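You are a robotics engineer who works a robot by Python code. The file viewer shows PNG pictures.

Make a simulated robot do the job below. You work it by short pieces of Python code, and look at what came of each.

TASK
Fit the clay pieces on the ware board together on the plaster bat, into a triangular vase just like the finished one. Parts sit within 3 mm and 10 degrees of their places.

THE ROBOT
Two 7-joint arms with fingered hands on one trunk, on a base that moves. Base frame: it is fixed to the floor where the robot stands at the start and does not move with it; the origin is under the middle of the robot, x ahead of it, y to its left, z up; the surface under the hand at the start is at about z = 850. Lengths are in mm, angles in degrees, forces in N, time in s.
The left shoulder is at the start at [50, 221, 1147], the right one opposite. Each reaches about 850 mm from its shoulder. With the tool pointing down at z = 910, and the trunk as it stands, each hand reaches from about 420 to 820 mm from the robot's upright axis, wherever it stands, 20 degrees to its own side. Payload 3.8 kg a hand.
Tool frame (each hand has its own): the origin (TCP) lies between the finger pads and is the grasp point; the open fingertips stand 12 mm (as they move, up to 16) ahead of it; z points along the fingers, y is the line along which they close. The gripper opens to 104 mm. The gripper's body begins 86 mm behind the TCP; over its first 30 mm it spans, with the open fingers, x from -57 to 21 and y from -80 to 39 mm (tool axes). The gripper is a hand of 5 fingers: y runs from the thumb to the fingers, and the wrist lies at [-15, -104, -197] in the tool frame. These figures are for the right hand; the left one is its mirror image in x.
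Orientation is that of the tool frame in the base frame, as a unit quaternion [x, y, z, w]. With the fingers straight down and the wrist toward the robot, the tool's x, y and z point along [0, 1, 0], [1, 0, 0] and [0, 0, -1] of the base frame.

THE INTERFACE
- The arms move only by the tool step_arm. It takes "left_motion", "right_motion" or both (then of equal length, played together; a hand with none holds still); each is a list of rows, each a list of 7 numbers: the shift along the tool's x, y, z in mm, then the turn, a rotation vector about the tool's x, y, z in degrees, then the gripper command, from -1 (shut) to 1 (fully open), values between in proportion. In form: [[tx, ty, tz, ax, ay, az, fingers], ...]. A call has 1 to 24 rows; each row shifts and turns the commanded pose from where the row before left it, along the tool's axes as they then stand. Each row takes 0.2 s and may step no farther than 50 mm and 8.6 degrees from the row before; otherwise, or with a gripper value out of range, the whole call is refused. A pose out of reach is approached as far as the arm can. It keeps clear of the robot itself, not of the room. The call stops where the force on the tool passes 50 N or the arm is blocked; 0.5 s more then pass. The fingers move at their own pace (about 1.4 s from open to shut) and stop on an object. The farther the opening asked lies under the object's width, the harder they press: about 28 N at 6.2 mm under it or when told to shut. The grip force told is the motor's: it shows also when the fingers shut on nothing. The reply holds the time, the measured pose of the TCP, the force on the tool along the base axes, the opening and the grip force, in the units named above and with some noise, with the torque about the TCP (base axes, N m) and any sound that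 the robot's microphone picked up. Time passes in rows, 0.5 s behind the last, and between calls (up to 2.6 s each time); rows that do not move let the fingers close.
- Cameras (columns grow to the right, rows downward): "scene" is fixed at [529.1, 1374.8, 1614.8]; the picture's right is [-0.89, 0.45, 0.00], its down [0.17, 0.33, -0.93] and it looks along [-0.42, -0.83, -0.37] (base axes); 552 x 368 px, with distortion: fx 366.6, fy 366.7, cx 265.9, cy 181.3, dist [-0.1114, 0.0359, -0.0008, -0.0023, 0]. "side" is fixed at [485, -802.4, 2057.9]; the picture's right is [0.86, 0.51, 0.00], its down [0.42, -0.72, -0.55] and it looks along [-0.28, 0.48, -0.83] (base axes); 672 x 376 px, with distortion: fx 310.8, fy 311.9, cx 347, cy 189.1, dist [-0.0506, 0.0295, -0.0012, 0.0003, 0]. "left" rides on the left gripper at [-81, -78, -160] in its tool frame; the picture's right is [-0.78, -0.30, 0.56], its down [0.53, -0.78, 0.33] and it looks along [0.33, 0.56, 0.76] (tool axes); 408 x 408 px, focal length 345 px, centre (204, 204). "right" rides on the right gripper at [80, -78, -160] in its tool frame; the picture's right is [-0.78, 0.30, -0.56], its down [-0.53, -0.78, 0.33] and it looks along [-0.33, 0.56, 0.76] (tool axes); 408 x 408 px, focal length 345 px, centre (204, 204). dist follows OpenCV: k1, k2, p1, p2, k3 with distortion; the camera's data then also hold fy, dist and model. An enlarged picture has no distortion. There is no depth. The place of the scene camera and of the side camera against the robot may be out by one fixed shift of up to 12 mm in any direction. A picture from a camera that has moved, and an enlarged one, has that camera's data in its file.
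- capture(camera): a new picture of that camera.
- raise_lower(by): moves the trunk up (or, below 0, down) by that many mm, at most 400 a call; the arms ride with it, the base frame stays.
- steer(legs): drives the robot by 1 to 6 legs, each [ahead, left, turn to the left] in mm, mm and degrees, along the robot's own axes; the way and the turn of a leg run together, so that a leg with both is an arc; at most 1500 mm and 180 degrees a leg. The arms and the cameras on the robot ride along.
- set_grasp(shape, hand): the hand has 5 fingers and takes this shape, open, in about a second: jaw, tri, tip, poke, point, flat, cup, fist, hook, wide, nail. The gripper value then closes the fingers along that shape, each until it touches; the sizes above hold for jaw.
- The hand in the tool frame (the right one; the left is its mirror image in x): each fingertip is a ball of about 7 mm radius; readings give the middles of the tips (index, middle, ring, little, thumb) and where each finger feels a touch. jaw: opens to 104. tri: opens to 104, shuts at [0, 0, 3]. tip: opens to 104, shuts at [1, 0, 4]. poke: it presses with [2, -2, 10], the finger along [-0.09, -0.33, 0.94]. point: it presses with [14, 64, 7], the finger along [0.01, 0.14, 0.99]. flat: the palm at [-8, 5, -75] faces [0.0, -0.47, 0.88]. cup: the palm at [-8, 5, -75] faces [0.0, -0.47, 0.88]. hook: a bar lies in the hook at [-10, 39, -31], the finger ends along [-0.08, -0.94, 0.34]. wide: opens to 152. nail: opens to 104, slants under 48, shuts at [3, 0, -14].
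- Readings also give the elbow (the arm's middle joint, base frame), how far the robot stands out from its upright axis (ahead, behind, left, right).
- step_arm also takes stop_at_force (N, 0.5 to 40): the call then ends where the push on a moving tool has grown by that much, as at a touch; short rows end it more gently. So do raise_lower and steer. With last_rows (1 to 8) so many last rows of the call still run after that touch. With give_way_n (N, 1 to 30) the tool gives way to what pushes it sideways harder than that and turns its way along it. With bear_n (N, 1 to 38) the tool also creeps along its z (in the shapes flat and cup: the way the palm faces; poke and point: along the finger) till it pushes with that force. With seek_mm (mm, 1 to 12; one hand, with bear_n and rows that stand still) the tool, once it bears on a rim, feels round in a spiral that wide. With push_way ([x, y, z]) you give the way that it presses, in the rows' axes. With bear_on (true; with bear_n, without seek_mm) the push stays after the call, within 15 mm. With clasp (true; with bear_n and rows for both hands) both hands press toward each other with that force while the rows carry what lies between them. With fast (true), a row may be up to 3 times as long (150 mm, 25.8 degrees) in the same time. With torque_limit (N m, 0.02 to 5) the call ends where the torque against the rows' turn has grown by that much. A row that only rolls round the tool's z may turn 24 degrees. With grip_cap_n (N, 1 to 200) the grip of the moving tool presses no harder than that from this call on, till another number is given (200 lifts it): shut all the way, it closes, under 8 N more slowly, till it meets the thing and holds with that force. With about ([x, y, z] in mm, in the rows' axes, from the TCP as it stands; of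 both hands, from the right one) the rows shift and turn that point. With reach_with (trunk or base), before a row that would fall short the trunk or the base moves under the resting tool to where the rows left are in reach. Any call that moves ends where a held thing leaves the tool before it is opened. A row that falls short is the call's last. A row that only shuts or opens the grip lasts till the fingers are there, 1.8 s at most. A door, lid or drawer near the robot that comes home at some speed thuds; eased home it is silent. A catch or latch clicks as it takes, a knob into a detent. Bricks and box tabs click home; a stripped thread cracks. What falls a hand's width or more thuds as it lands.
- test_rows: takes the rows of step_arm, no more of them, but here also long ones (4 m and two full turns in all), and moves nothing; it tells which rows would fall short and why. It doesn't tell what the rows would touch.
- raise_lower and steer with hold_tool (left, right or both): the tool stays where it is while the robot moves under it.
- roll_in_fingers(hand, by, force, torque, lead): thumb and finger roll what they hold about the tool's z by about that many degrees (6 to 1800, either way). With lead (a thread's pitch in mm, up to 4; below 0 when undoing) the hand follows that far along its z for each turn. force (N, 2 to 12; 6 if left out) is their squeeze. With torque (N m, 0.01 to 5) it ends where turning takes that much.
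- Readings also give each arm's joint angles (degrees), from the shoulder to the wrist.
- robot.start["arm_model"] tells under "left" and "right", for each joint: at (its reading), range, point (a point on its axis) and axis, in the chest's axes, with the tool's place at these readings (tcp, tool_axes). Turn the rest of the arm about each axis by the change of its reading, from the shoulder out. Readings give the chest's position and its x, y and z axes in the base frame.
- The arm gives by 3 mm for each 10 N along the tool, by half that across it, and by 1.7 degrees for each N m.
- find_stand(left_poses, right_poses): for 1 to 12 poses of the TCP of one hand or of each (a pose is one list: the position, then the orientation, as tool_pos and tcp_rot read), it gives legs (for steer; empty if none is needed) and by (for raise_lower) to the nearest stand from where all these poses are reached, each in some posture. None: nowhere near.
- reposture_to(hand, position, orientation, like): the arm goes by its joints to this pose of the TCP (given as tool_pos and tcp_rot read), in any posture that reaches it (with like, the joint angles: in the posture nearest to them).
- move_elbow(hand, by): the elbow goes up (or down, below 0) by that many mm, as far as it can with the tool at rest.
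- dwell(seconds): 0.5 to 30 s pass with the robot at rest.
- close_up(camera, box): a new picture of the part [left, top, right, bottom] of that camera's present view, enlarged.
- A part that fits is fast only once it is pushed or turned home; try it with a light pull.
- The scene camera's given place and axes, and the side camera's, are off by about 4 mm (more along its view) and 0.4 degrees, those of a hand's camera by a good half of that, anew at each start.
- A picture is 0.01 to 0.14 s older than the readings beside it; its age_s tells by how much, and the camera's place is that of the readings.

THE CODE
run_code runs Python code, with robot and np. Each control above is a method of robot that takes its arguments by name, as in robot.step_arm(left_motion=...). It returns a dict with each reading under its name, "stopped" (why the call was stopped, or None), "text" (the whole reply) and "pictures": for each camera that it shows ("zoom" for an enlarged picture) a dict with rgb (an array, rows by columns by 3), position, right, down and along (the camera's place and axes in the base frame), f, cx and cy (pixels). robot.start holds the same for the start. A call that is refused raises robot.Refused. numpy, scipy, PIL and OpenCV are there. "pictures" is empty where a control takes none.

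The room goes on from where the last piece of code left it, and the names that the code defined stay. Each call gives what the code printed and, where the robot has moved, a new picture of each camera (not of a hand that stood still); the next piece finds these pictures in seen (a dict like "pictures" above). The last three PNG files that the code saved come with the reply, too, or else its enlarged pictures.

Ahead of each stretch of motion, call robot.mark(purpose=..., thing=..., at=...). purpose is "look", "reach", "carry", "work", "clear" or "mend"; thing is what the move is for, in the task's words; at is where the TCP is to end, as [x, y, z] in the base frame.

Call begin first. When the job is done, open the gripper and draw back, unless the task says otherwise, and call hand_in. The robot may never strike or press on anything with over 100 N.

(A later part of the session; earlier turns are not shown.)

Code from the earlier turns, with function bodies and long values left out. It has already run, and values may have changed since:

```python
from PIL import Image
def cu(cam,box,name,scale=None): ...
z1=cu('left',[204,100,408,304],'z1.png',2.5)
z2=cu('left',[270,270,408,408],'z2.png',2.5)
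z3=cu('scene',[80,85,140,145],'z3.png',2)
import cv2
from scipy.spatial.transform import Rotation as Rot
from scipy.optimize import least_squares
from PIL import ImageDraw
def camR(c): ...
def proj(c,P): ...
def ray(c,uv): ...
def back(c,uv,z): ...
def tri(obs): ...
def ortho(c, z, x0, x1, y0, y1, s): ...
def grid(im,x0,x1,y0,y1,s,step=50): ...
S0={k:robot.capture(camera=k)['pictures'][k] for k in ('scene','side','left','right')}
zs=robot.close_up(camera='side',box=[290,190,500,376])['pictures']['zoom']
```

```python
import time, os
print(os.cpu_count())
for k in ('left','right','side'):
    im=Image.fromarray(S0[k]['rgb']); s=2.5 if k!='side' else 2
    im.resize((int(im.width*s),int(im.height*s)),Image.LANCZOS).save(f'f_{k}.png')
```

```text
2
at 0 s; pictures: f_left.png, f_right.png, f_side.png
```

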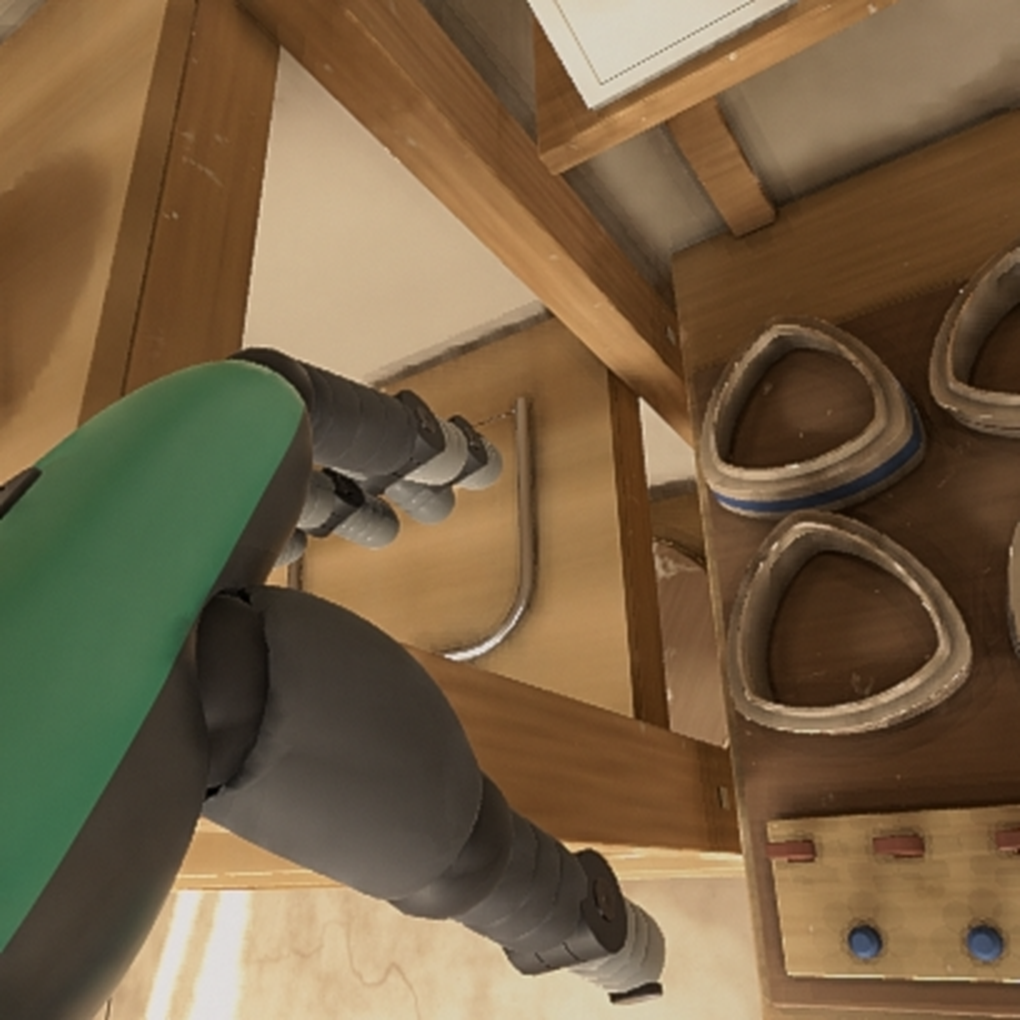

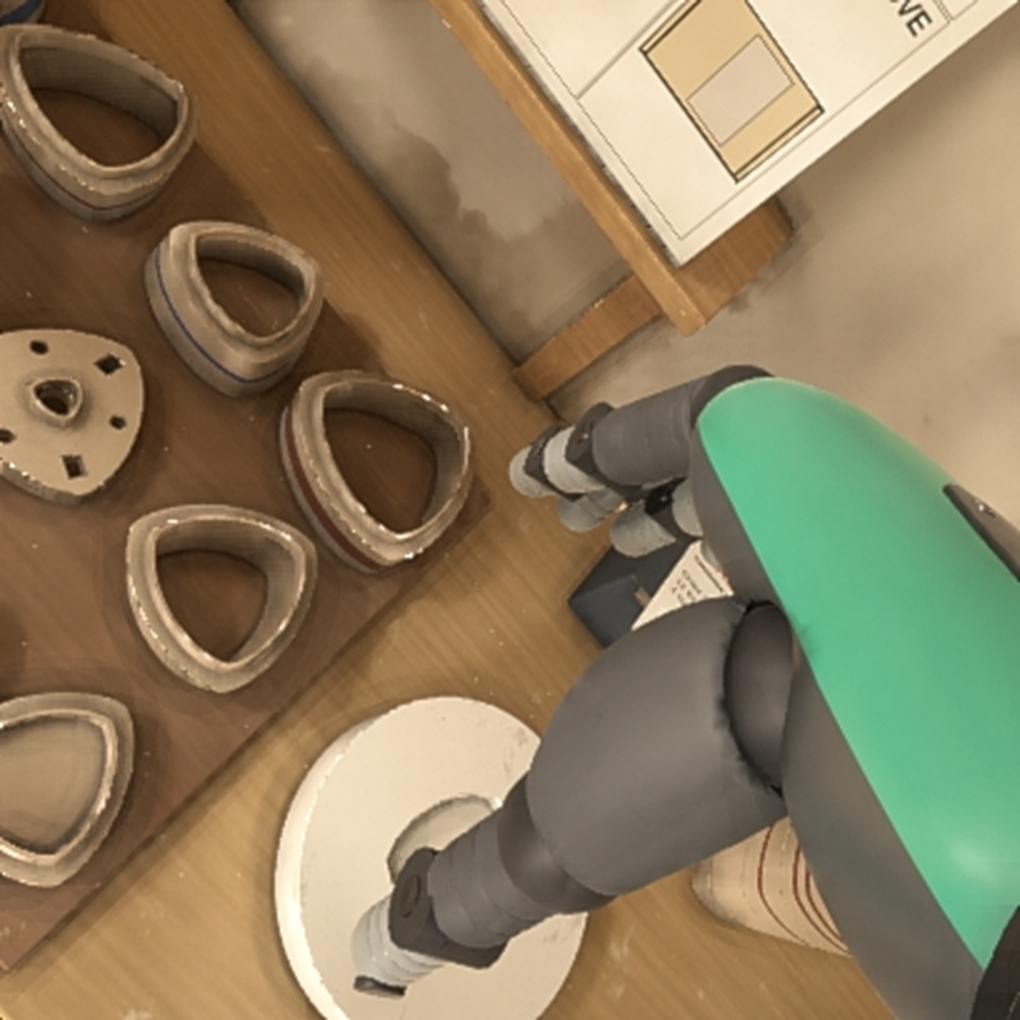

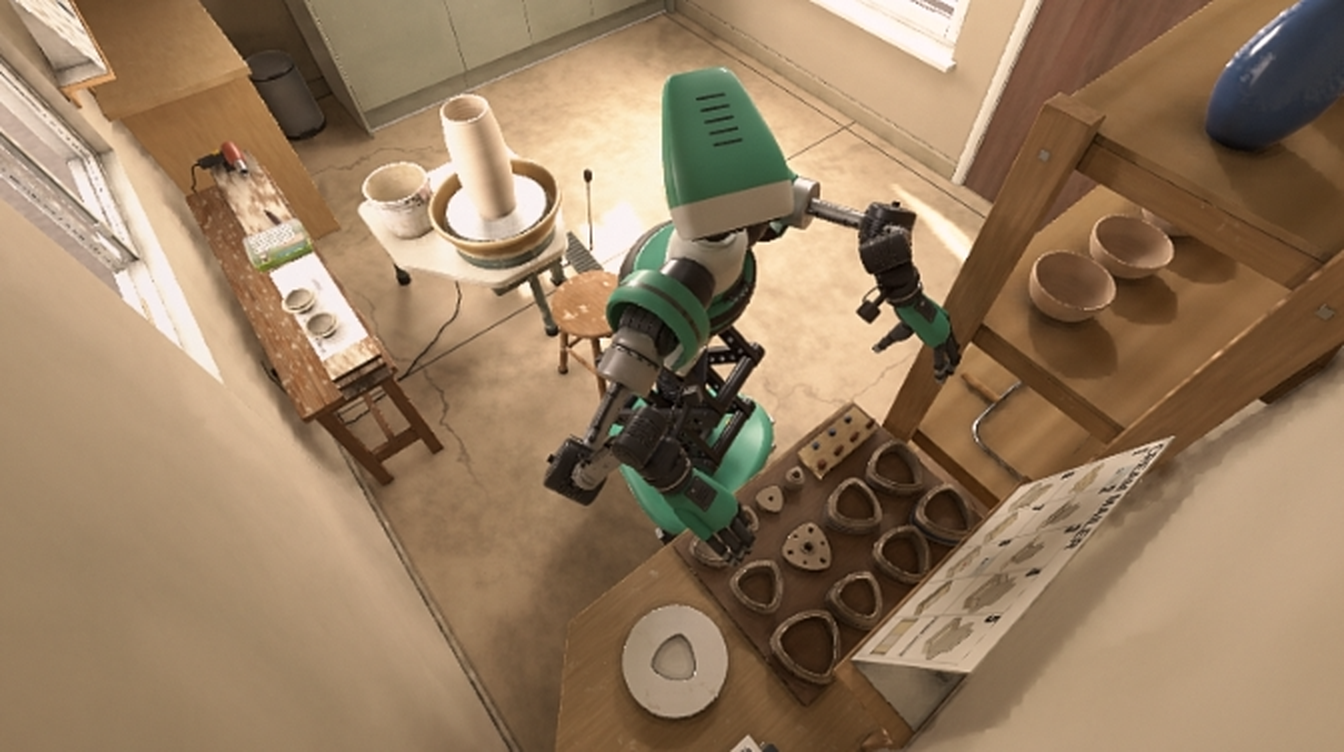

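```python
A=lambda *a: np.array(a,float)
np.set_printoptions(precision=2,suppress=True,linewidth=160)
print('shelf R corner',tri([(S0['right'],A(705,322)/2.5),(S0['side'],A(838,661)/2)]))
print('poster bottom R',tri([(S0['right'],A(681,265)/2.5),(S0['side'],A(851,659)/2)]))
for z in (1060,1080,1100): print('shelf L corner',back(S0['left'],A(541,152)/2.5,z))
print('post top',tri([(S0['scene'],A(84,40)),(S0['side'],A(1046,100)/2)]))
print('post top',tri([(S0['scene'],A(84,40)),(S0['side'],A(1062,93)/2)]))
print('post at 860', back(S0['side'],A(884,425)/2,860),back(S0['side'],A(908,441)/2,860))
print('left cam post', back(S0['left'],A(740,850)/2.5,850),back(S0['left'],A(727,745)/2.5,850))
print('vase foot', back(S0['right'],A(695,875)/2.5,850), back(S0['right'],A(735,925)/2.5,850))
print('board corners', back(S0['right'],A(490,500)/2.5,862),back(S0['right'],A(3,965)/2.5,862))
print('card', back(S0['right'],A(568,600)/2.5,850))
print('hole', tri([(S0['right'],A(108,364)/2.5),(z2 if 0 else zs,A(356,181))]))
```

```text
shelf R corner (array([ 585.16, -569.23, 1087.72]), [4.616922547535133, 4.616922547535005])
poster bottom R (array([ 603.94, -552.02, 1086.09]), [0.9540087818493403, 0.9540087818494363])
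shelf L corner [ 792.7  -119.42 1060.  ]
shelf L corner [ 765.72 -122.04 1080.  ]
shelf L corner [ 738.74 -124.67 1100.  ]
post top (array([ 501.73,   25.97, 1616.62]), [0.3106097592187528, 0.31060975921865586])
post top (array([ 508.94,   51.43, 1616.8 ]), [7.004602272136356, 7.004602272136233])
post at 860 [505.68 -11.17 860.  ] [565.69 -22.1  860.  ]
left cam post [493.98   2.81 850.  ] [546.99 -15.72 850.  ]
vase foot [ 431.56 -846.13  850.  ] [ 414.19 -890.18  850.  ]
board corners [ 587.59 -595.05  862.  ] [ 247.94 -469.8   862.  ]
card [ 562.61 -684.24  850.  ]
hole (array([ 498.16, -368.24,  885.72]), [9.93963113372386, 9.939631133723818])
at 0 s; pictures: none, as the robot has not moved
```

```python
Z={}
Z['r1']=cu('right',[42,190,134,282],'z1.png',2.5)
Z['r7']=cu('right',[50,80,136,166],'z2.png',2.5)
Z['sc']=cu('scene',[55,178,147,240],'z3.png',2.4)
```

```text
at 0 s; pictures: z1.png, z2.png, z3.png
```

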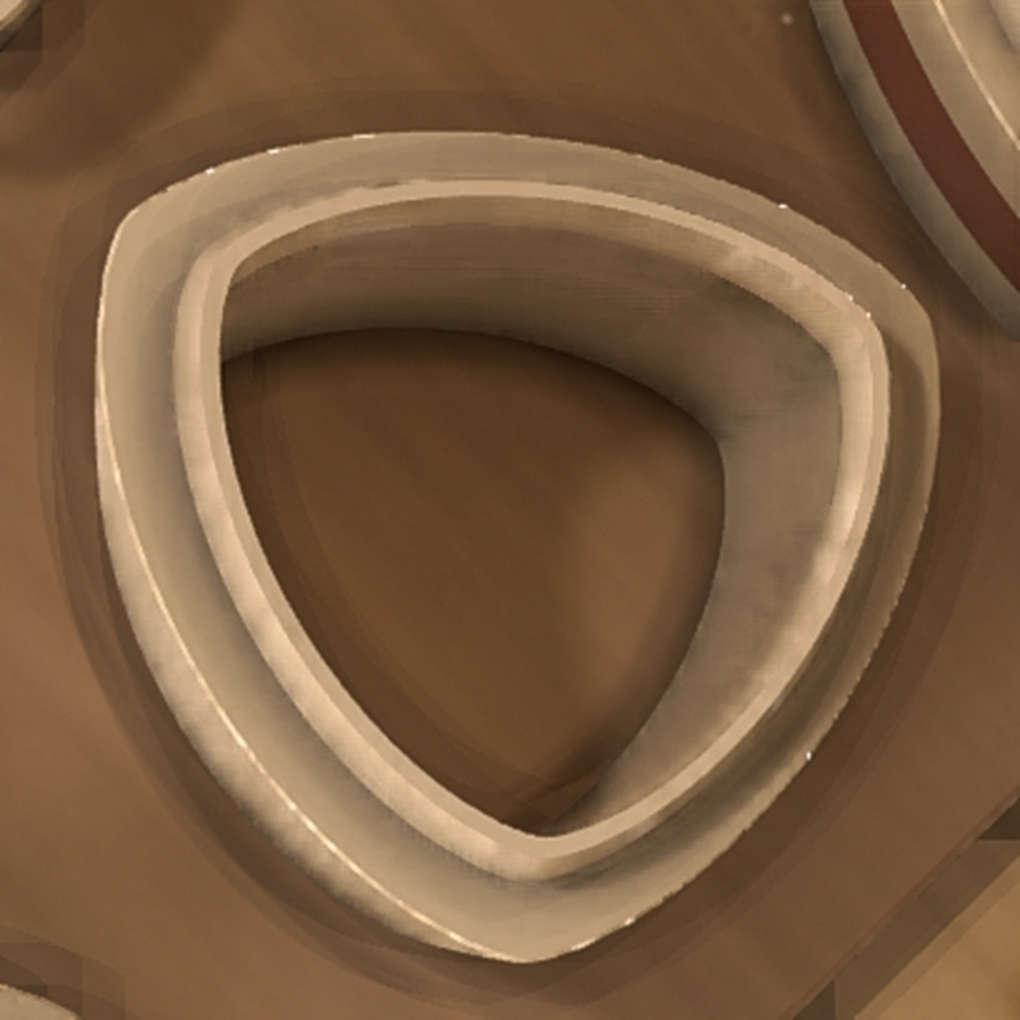

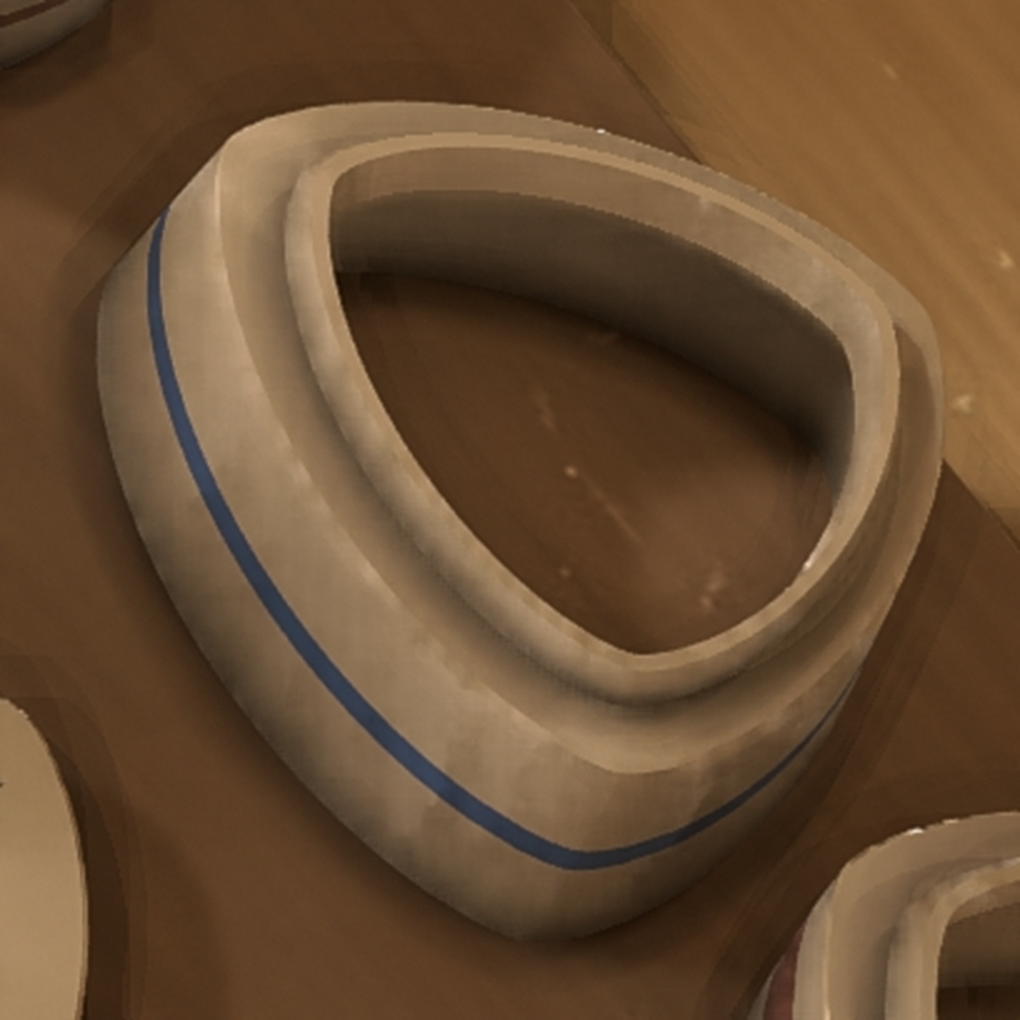

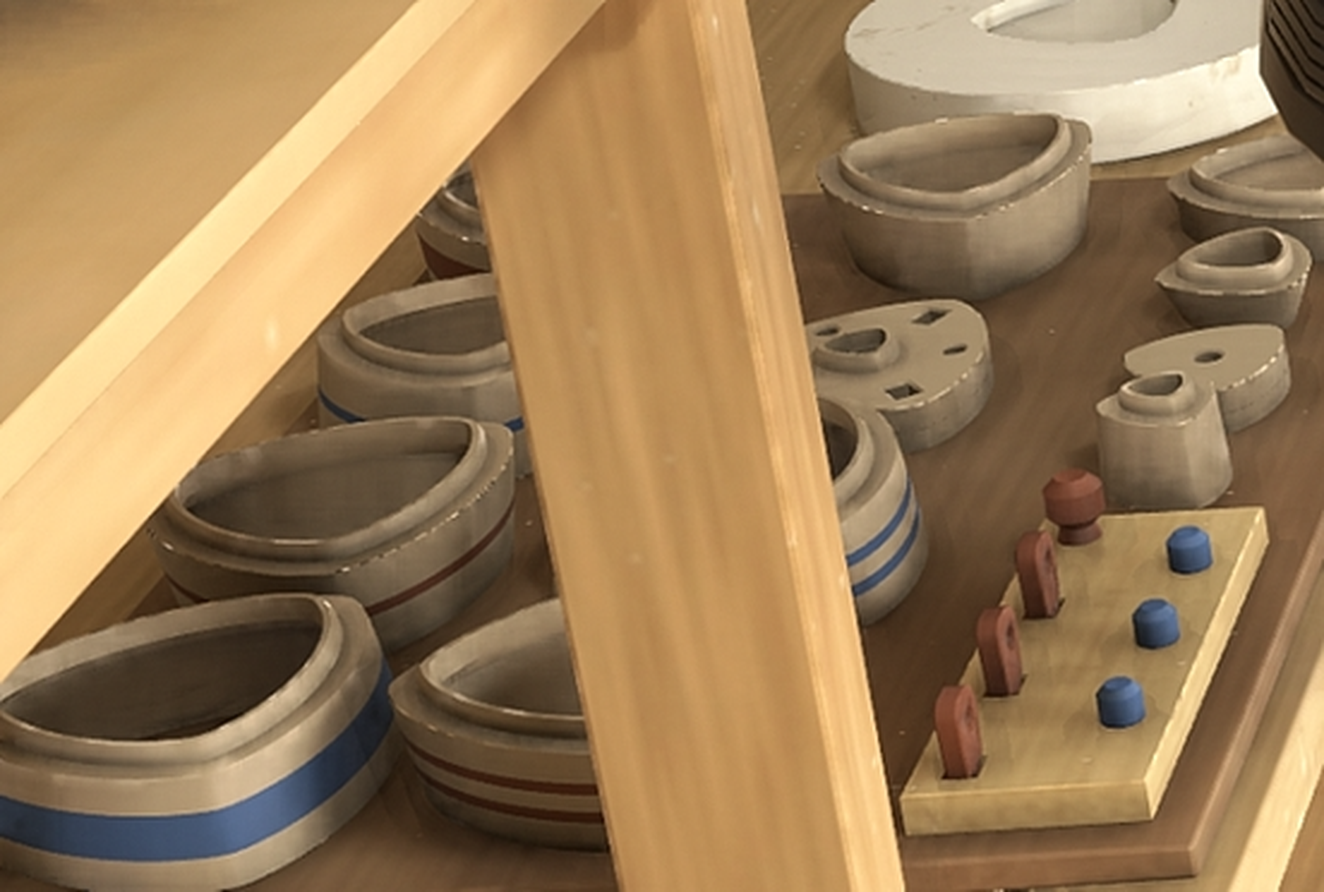

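```python
from scipy import ndimage as ndi
def samp(img,uv):
    return np.stack([ndi.map_coordinates(img[...,k].astype(float),[uv[...,1]-0.5,uv[...,0]-0.5],order=1,mode='nearest') for k in range(img.shape[2])],-1)
def polar(c,cen,z,r0,r1,nr=400,nt=1080):
    th=np.radians(np.arange(nt)*360/nt); rr=np.linspace(r0,r1,nr)
    R,T=np.meshgrid(rr,th,indexing='ij')
    P=np.stack([cen[0]+R*np.cos(T),cen[1]+R*np.sin(T),np.full_like(R,z)],-1)
    return samp(c['rgb'],proj(c,P)),rr,th
o=ortho(Z['r1'],897,355,495,-530,-390,7)
grid(o,355,495,-530,-390,7,10).save('z1.png')
p,rr,th=polar(Z['r1'],(424,-463),897,25,65)
Image.fromarray(p.astype(np.uint8)).save('z2.png')
```

```text
at 0 s; pictures: z1.png, z2.png
```

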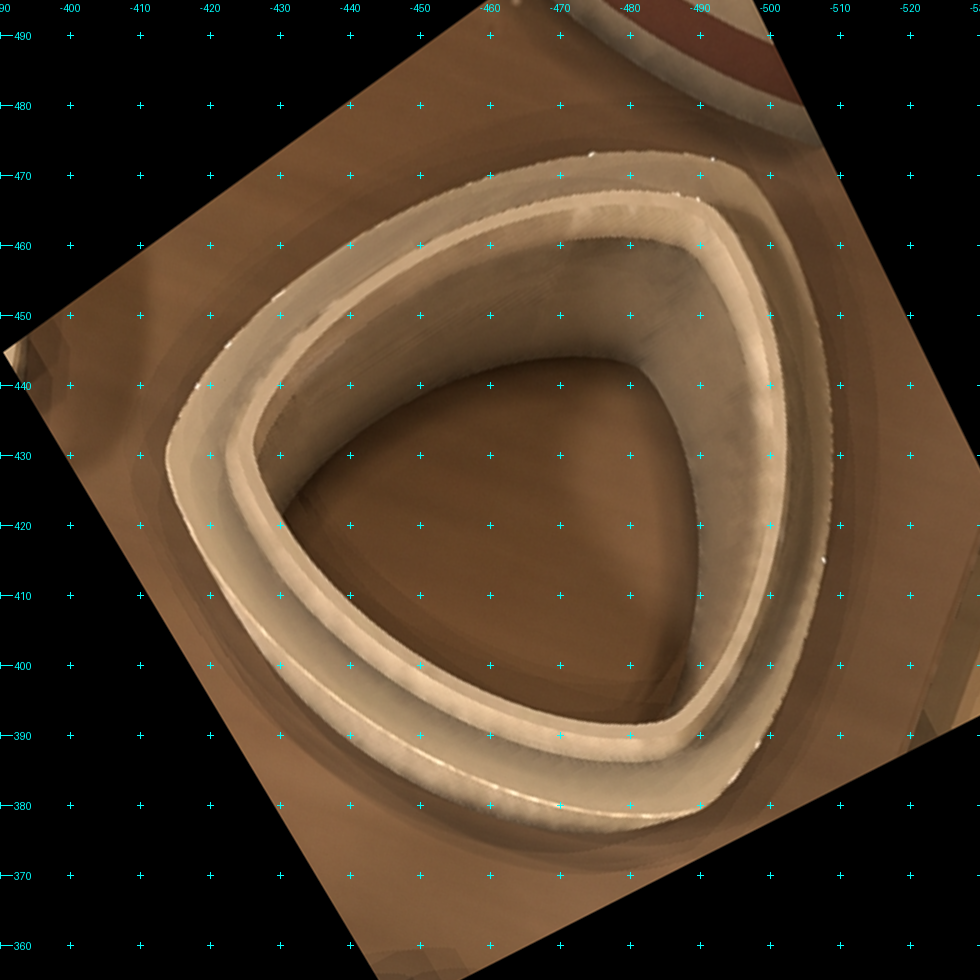

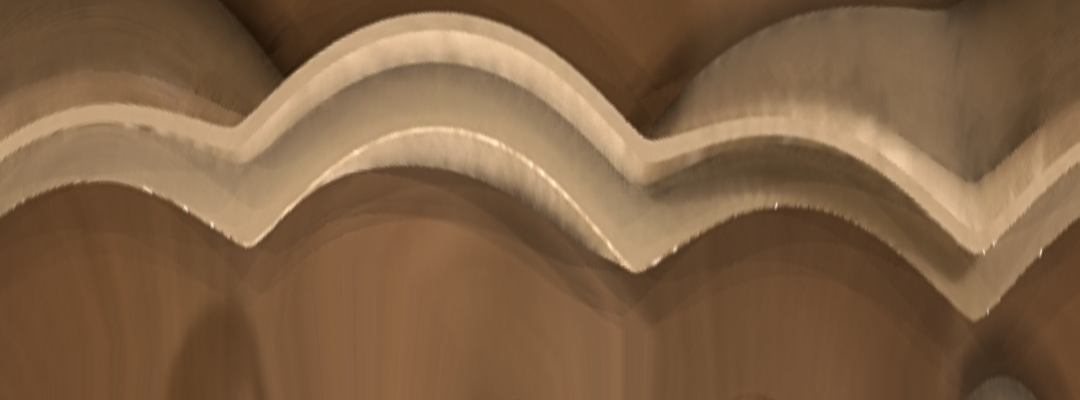

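```python
def shape2d(r,a,phi,th,kind='cos'):
    # support function h = r + a*cos3(th-phi); returns points and normals
    t=th-phi
    if kind=='cos':
        h=r+a*np.cos(3*t); dh=-3*a*np.sin(3*t)
    else:
        # rounded Reuleaux: vertex distance r+a
        d=a/(1-np.sqrt(3)/2)  # circumradius of the core
        tt=(t+np.pi/6)%(2*np.pi/3)-np.pi/6
        isv=tt<np.pi/6
        w=d*np.sqrt(3)
        h=np.where(isv,d*np.cos(tt)-w/2, w/2-d*np.cos(tt-np.pi/3))+r
        dh=np.where(isv,-d*np.sin(tt), d*np.sin(tt-np.pi/3))
    n=np.stack([np.cos(th),np.sin(th)],-1); tg=np.stack([-np.sin(th),np.cos(th)],-1)
    return h[:,None]*n+dh[:,None]*tg, n
pts=A([166,455],[170,430],[180,412],[200,380],[230,342],[280,292],[345,243],[410,208],[470,182],[530,165],[592,155],[650,151],[712,158],[740,169],[757,185],[780,222],[800,268],[820,335],[830,400],[833,470],[824,560],[806,635],[780,703],[757,745],[730,785],[705,808],[685,814],[640,815],[560,805],[495,788],[430,762],[370,727],[310,682],[260,632],[215,567],[185,515],[170,480])
XY=np.stack([495-pts[:,1]/7,-390-pts[:,0]/7],-1)
TH=np.linspace(0,2*np.pi,2880,endpoint=False)
def sd(XY,c,r,a,phi,kind):
    P,n=shape2d(r,a,phi,TH,kind); h=(P*n).sum(1)
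    return ((XY-c)@n.T-h).max(1)
for kind in ('cos','reu'):
    f=least_squares(lambda p: sd(XY,p[:2],p[2],p[3],p[4],kind),[426,-467,47,5.5,np.radians(85)])
    print(kind,f.x[:4],np.degrees(f.x[4]),f.fun.std()); print(f.fun)
```

```text
cos [ 426.81 -466.45   47.63    5.2 ] 86.36818313775058 0.1983441202730523
[ 0.    0.3   0.04 -0.06 -0.09  0.02  0.13 -0.01  0.12 -0.01 -0.17 -0.02  0.06  0.05  0.08 -0.07 -0.15 -0.05 -0.03  0.04 -0.03 -0.07 -0.04 -0.05  0.25  0.3
  0.06 -0.38 -0.37 -0.03  0.31  0.33  0.36  0.16 -0.53 -0.39 -0.06]
reu [ 426.81 -466.47   47.65    5.07] 86.40037399459166 0.179804397429793
[ 0.12  0.18 -0.15  0.03  0.11  0.11  0.05 -0.15  0.03  0.04 -0.01  0.09 -0.14  0.15 -0.05 -0.1   0.02  0.05 -0.08 -0.11 -0.14 -0.02  0.12  0.02  0.02  0.38
  0.03 -0.44 -0.18  0.04  0.24  0.19  0.29  0.24 -0.34 -0.43 -0.21]
at 0 s; pictures: none, as the robot has not moved
```

```python
for i in range(4):
    r=robot.capture(camera='right'); c=r['pictures']['right']
    print(c['position'],np.round(c['along'],4).tolist(),np.round(c['right'],4).tolist(),r.get('right_tool_pos'),r.get('right_tcp_rot'))
print(r['text']); print(r.keys())
AM=robot.start['arm_model']
def fk(hand,q,chest_p,chest_ax,allpts=False):
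    m=AM[hand]; R=np.eye(3); p=np.zeros(3); pts=[]
    for i in range(7):
        ax=np.array(m['axis'][i]); ax=ax/np.linalg.norm(ax); pt=np.array(m['point'][i])
        pts.append(R@pt+p)
        Ri=Rot.from_rotvec(ax*np.radians(q[i]-m['at'][i])).as_matrix()
        p=p+R@(pt-Ri@pt); R=R@Ri
    C=np.array(chest_ax).T
    P=C@(R@np.array(m['tcp'])+p)+chest_p; Rt=C@R@np.array(m['tool_axes']).T
    if allpts: return P,Rt,np.array([C@x+chest_p for x in pts])
    return P,Rt
st=robot.start
print(fk('right',st['right_joint angles'],np.array(st['chest position']),st['chest axes'],True))
print(fk('left',st['left_joint angles'],np.array(st['chest position']),st['chest axes'],True))
```

```text
[ 258.8 -412.2 1317.1] [0.5549, -0.334, -0.762] [0.2971, -0.7759, 0.5565] None None
[ 258.8 -412.2 1317.1] [0.5549, -0.334, -0.762] [0.2971, -0.7759, 0.5565] None None
[ 258.8 -412.2 1317.1] [0.5549, -0.334, -0.762] [0.2971, -0.7759, 0.5565] None None
[ 258.8 -412.2 1317.1] [0.5549, -0.334, -0.762] [0.2971, -0.7759, 0.5565] None None
taken
dict_keys(['stopped', 'text', 'taken', 'pictures'])
(array([ 336.16, -490.97, 1160.4 ]), array([[-0.,  1., -0.],
       [ 1.,  0., -0.],
       [-0., -0., -1.]]), array([[  50.15, -150.9 , 1148.58],
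       [  50.15, -219.9 , 1148.57],
       [  52.5 , -301.88, 1117.47],
       [  73.21, -501.54, 1069.11],
       [ 128.25, -522.58, 1160.78],
       [ 231.65, -505.97, 1357.71],
       [ 264.78, -505.97, 1313.8 ]]))
(array([ 490.53,  -74.45, 1182.18]), array([[-0.,  1., -0.],
       [ 1.,  0.,  0.],
       [ 0., -0., -1.]]), array([[  50.13,  153.2 , 1148.51],
       [  50.13,  222.3 , 1148.52],
       [ 137.4 ,  224.84, 1156.27],
       [ 340.16,  206.58, 1191.16],
       [ 374.86,  123.2 , 1252.3 ],
       [ 386.18,  -59.6 , 1379.53],
       [ 419.19,  -59.57, 1335.52]]))
at 0 s; pictures: none, as the robot has not moved
```

```python
def outline(r,a,phi,n=90):
    th=np.linspace(0,2*np.pi,1440,endpoint=False)
    P,N=shape2d(r,a,0,th,'cos')
    s=np.r_[0,np.cumsum(np.linalg.norm(np.diff(P,axis=0),axis=1))]
    return th[np.searchsorted(s,np.linspace(0,s[-1],n,endpoint=False))]
THS=outline(50,5.3,0,120)
def curve(cen,z,r,phi,e=0.108,Rw=None,th=None):
    th=THS if th is None else th
    P,N=shape2d(r,e*r,0,th,'cos')
    Rz=Rot.from_euler('z',phi,degrees=True).as_matrix()
    P=np.c_[P,np.zeros(len(P))]@Rz.T; N=np.c_[N,np.zeros(len(P))]@Rz.T
    return P+np.array([cen[0],cen[1],z]),N
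def zoom_at(cam,base,P,half):
    # enlarged picture round the 3D points P, margin half (mm)
    P=np.atleast_2d(np.asarray(P,float)); uv=proj(base,P)
    d=np.linalg.norm(P.mean(0)-base['position']); m=half*base['f']/d
    H,W=base['rgb'].shape[:2]
    l,t=uv.min(0)-m; r_,b=uv.max(0)+m
    w=max(r_-l,(b-t)*W/H,W/6); h=w*H/W
    w=min(w,W);h=min(h,H)
    cx=np.clip((l+r_)/2,w/2,W-w/2); cy=np.clip((t+b)/2,h/2,H-h/2)
    box=[int(round(cx-w/2)),int(round(cy-h/2)),int(round(cx+w/2)),int(round(cy+h/2))]
    return robot.close_up(camera=cam,box=box)['pictures']['zoom']
def edges(c,P,N,rng,pol=0,sig=0.8):
    # search along the picture normal; returns found uv, normal, strength
    uv=proj(c,P); T=np.cross(N,[0,0,1.]) if np.ndim(N)==2 else None
    t=proj(c,P+0.3*T)-uv; t/=np.linalg.norm(t,axis=1,keepdims=True)
    n=np.stack([-t[:,1],t[:,0]],1); n*=np.sign(((proj(c,P+0.3*N)-uv)*n).sum(1))[:,None]
    px=rng*c['f']/np.linalg.norm(P.mean(0)-c['position'])
    s=np.arange(-px-3,px+3.01,0.25)
    g=0
    for k in (-1.5,0,1.5):
        g=g+samp(c['rgb'],uv[:,None]+k*t[:,None]+s[None,:,None]*n[:,None])
    g=np.log(g/3+12)
    g=ndi.gaussian_filter1d(g,sig*4,axis=1,order=1)*4
    w=g@np.array([0.15,0.3,0.55])
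    sc=np.linalg.norm(g,axis=2)/1.73 if np.isscalar(pol) and pol==0 else w*np.reshape(pol,(-1,1))
    sc=sc*(np.abs(s)<=px)
    i=np.clip(sc.argmax(1),1,len(s)-2); k=np.arange(len(P))
    a,b,d=sc[k,i-1],sc[k,i],sc[k,i+1]; off=np.clip(0.5*(a-d)/np.minimum(a-2*b+d,-1e-9),-1,1)
    H,W=c['rgb'].shape[:2]
    ok=(uv[:,0]>3)&(uv[:,0]<W-3)&(uv[:,1]>3)&(uv[:,1]<H-3)
    return uv+(s[i]+off*0.25)[:,None]*n,n,b*ok
def overlay(c,curves,name=None,s=2,pts=None):
    im=Image.fromarray(c['rgb']); im=im.resize((int(im.width*s),int(im.height*s)),Image.LANCZOS); d=ImageDraw.Draw(im)
    cols=[(0,255,0),(0,255,255),(255,0,255),(255,255,0),(255,80,80),(80,80,255)]
    for j,P in enumerate(curves):
        for u,v in proj(c,P)*s: d.rectangle([u-0.6,v-0.6,u+0.6,v+0.6],fill=cols[j%6])
    if name: im.save(name)
    return im
def tile(ims,name,cols=3):
    w=max(i.width for i in ims);h=max(i.height for i in ims); rows=(len(ims)+cols-1)//cols
    T=Image.new('RGB',(w*min(cols,len(ims)),h*rows))
    for k,i in enumerate(ims): T.paste(i,((k%cols)*w,(k//cols)*h))
    T.save(name)
rough=dict(foot=(315,-438),r1=(427,-466),r2=(636,-275),r3=(563,-112),r4=(550,-516),r5=(685,-152),r6=(518,-233),r7=(594,-395),plate=(476,-352),neck=(385,-232),cup=(340,-363),lid=(367,-302),bat=(360,-655))
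ZS={k:zoom_at('side',S0['side'],[v[0],v[1],885],75 if k!='bat' else 105) for k,v in rough.items()}
ims=[]
for k in ('r1','r2','r3','r4','r5','r6'):
    x,y=rough[k]; ims.append(grid(ortho(ZS[k],897,x-75,x+75,y-75,y+75,3),x-75,x+75,y-75,y+75,3,20))
tile(ims,'z1.png')
ims=[]
for k in ('r7','plate','neck','lid','foot','bat'):
    x,y=rough[k]; ims.append(grid(ortho(ZS[k],897 if k in('r7','neck') else 880,x-75,x+75,y-75,y+75,3),x-75,x+75,y-75,y+75,3,20))
tile(ims,'z2.png')
```

```text
at 0 s; pictures: z1.png, z2.png
```

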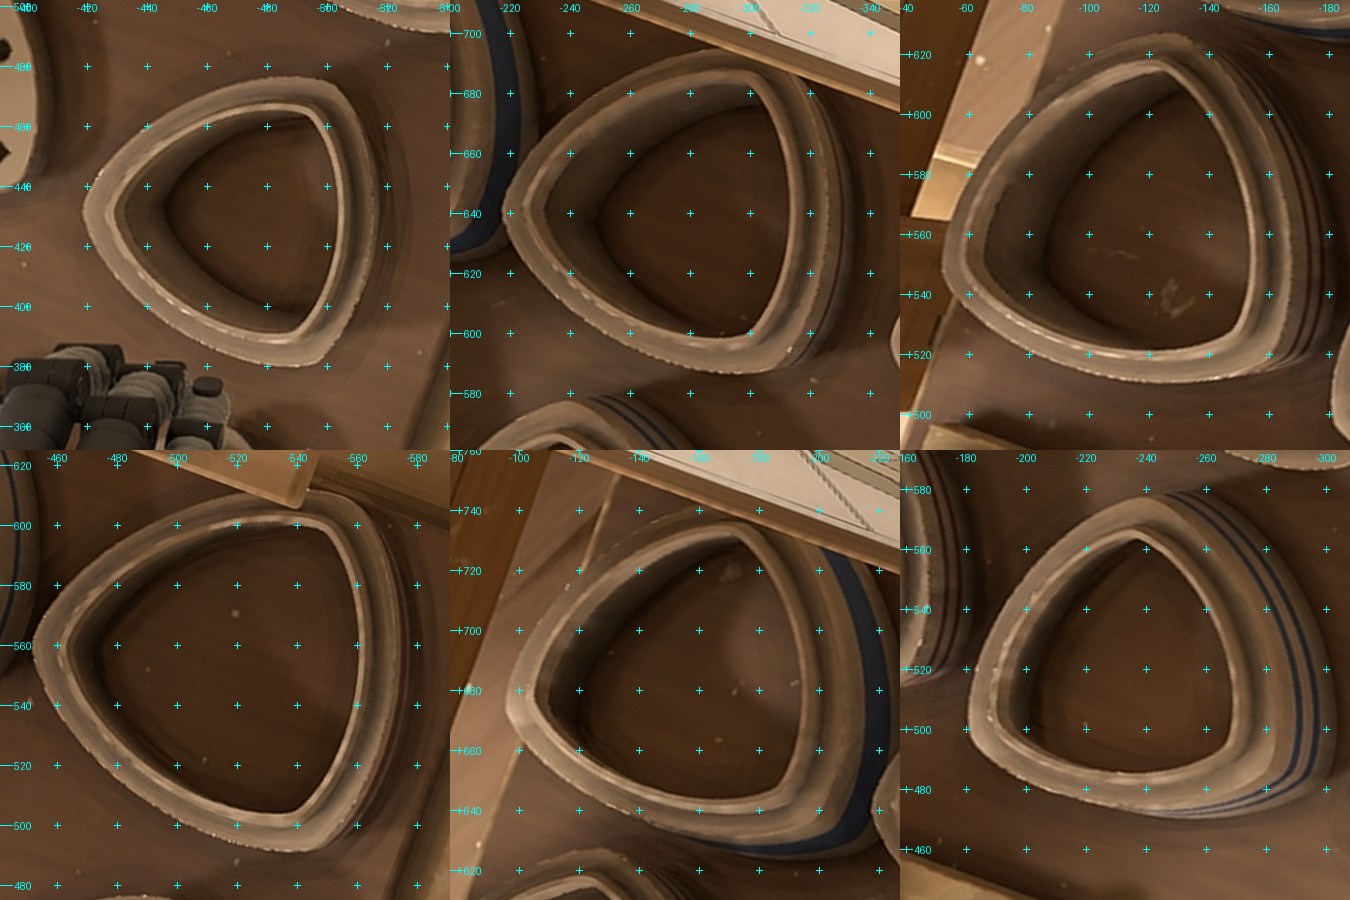

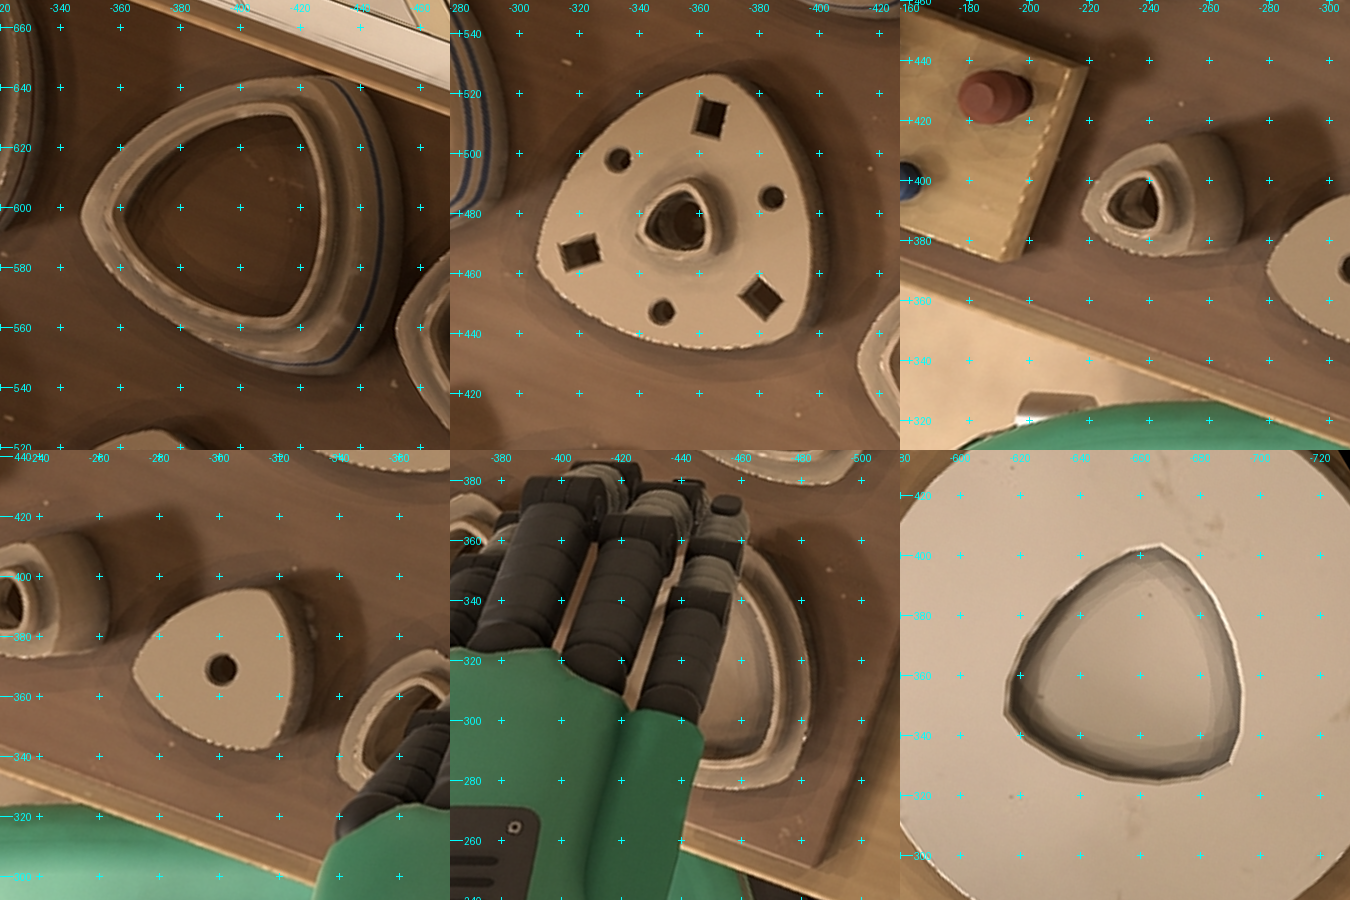

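```python
z=zoom_at('side',S0['side'],[491,-75,1230],90); overlay(z,[],'z1.png',2)
z=zoom_at('scene',S0['scene'],[338,-493,1200],90); overlay(z,[],'z2.png',2)
z=cu('left',[80,120,216,256],'z3.png',2)
```

```text
at 0 s; pictures: z1.png, z2.png, z3.png
```

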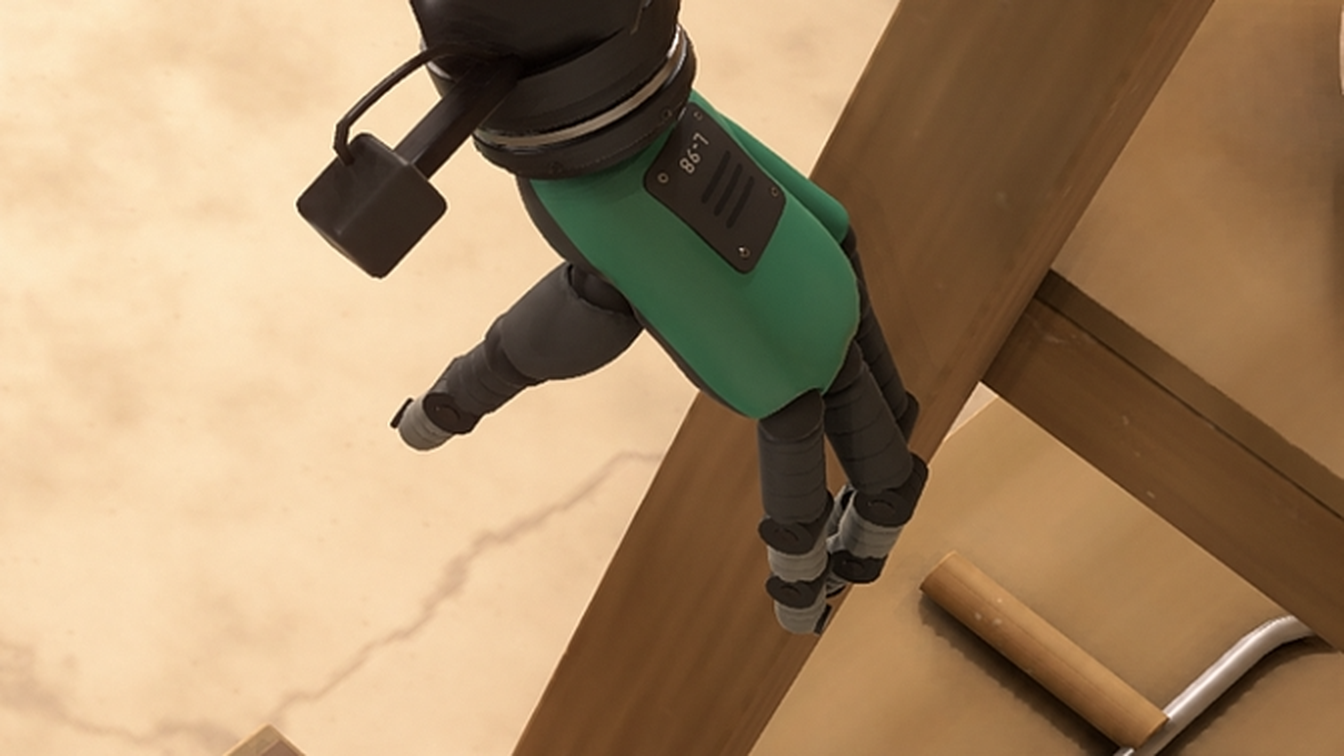

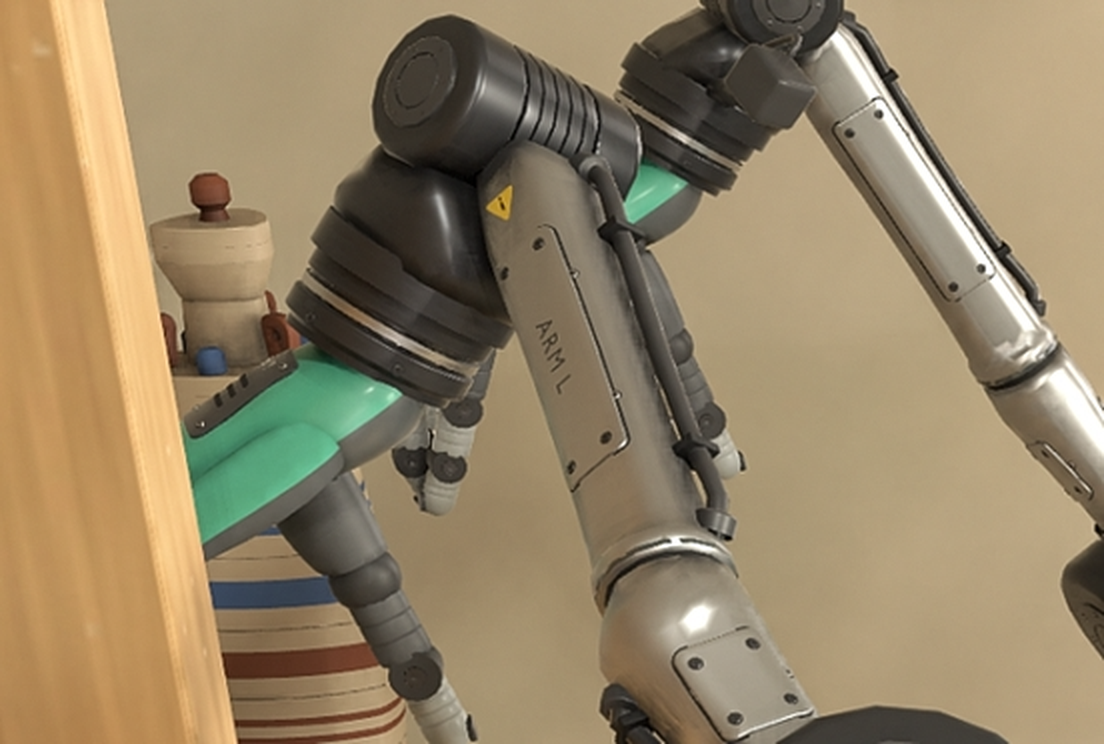

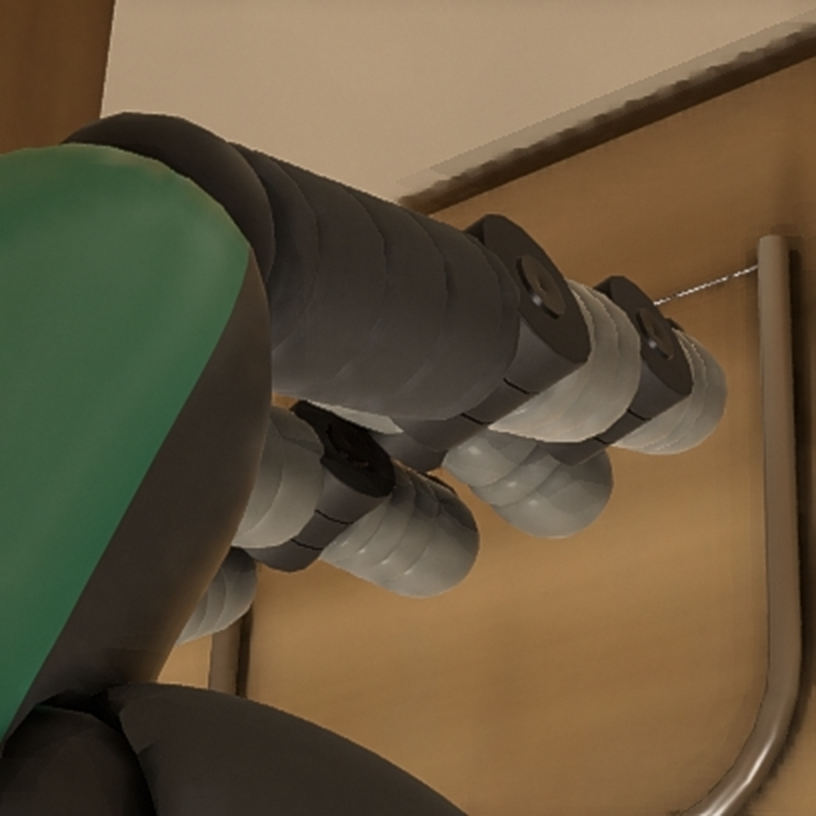

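```python
ZR0={k:zoom_at('right',S0['right'],[rough[k][0],rough[k][1],885],72 if k!='bat' else 110) for k in ('foot','r1','r2','r4','r7','plate','bat')}
ZL0={k:zoom_at('left',S0['left'],[rough[k][0],rough[k][1],885],75) for k in ('r3','r5','r2')}
ZL0['rack']=zoom_at('left',S0['left'],[450,-70,890],70)
ZS['rack']=zoom_at('side',S0['side'],[440,-120,890],100)
ZC0={'board':Z['sc'],'bat':zoom_at('scene',S0['scene'],[360,-655,880],90)}
overlay(ZR0['foot'],[],'z1.png',2.2); overlay(ZR0['bat'],[],'z2.png',2.2); overlay(ZC0['bat'],[],'z3.png',2.2)
```

```text
at 0 s; pictures: z1.png, z2.png, z3.png
```

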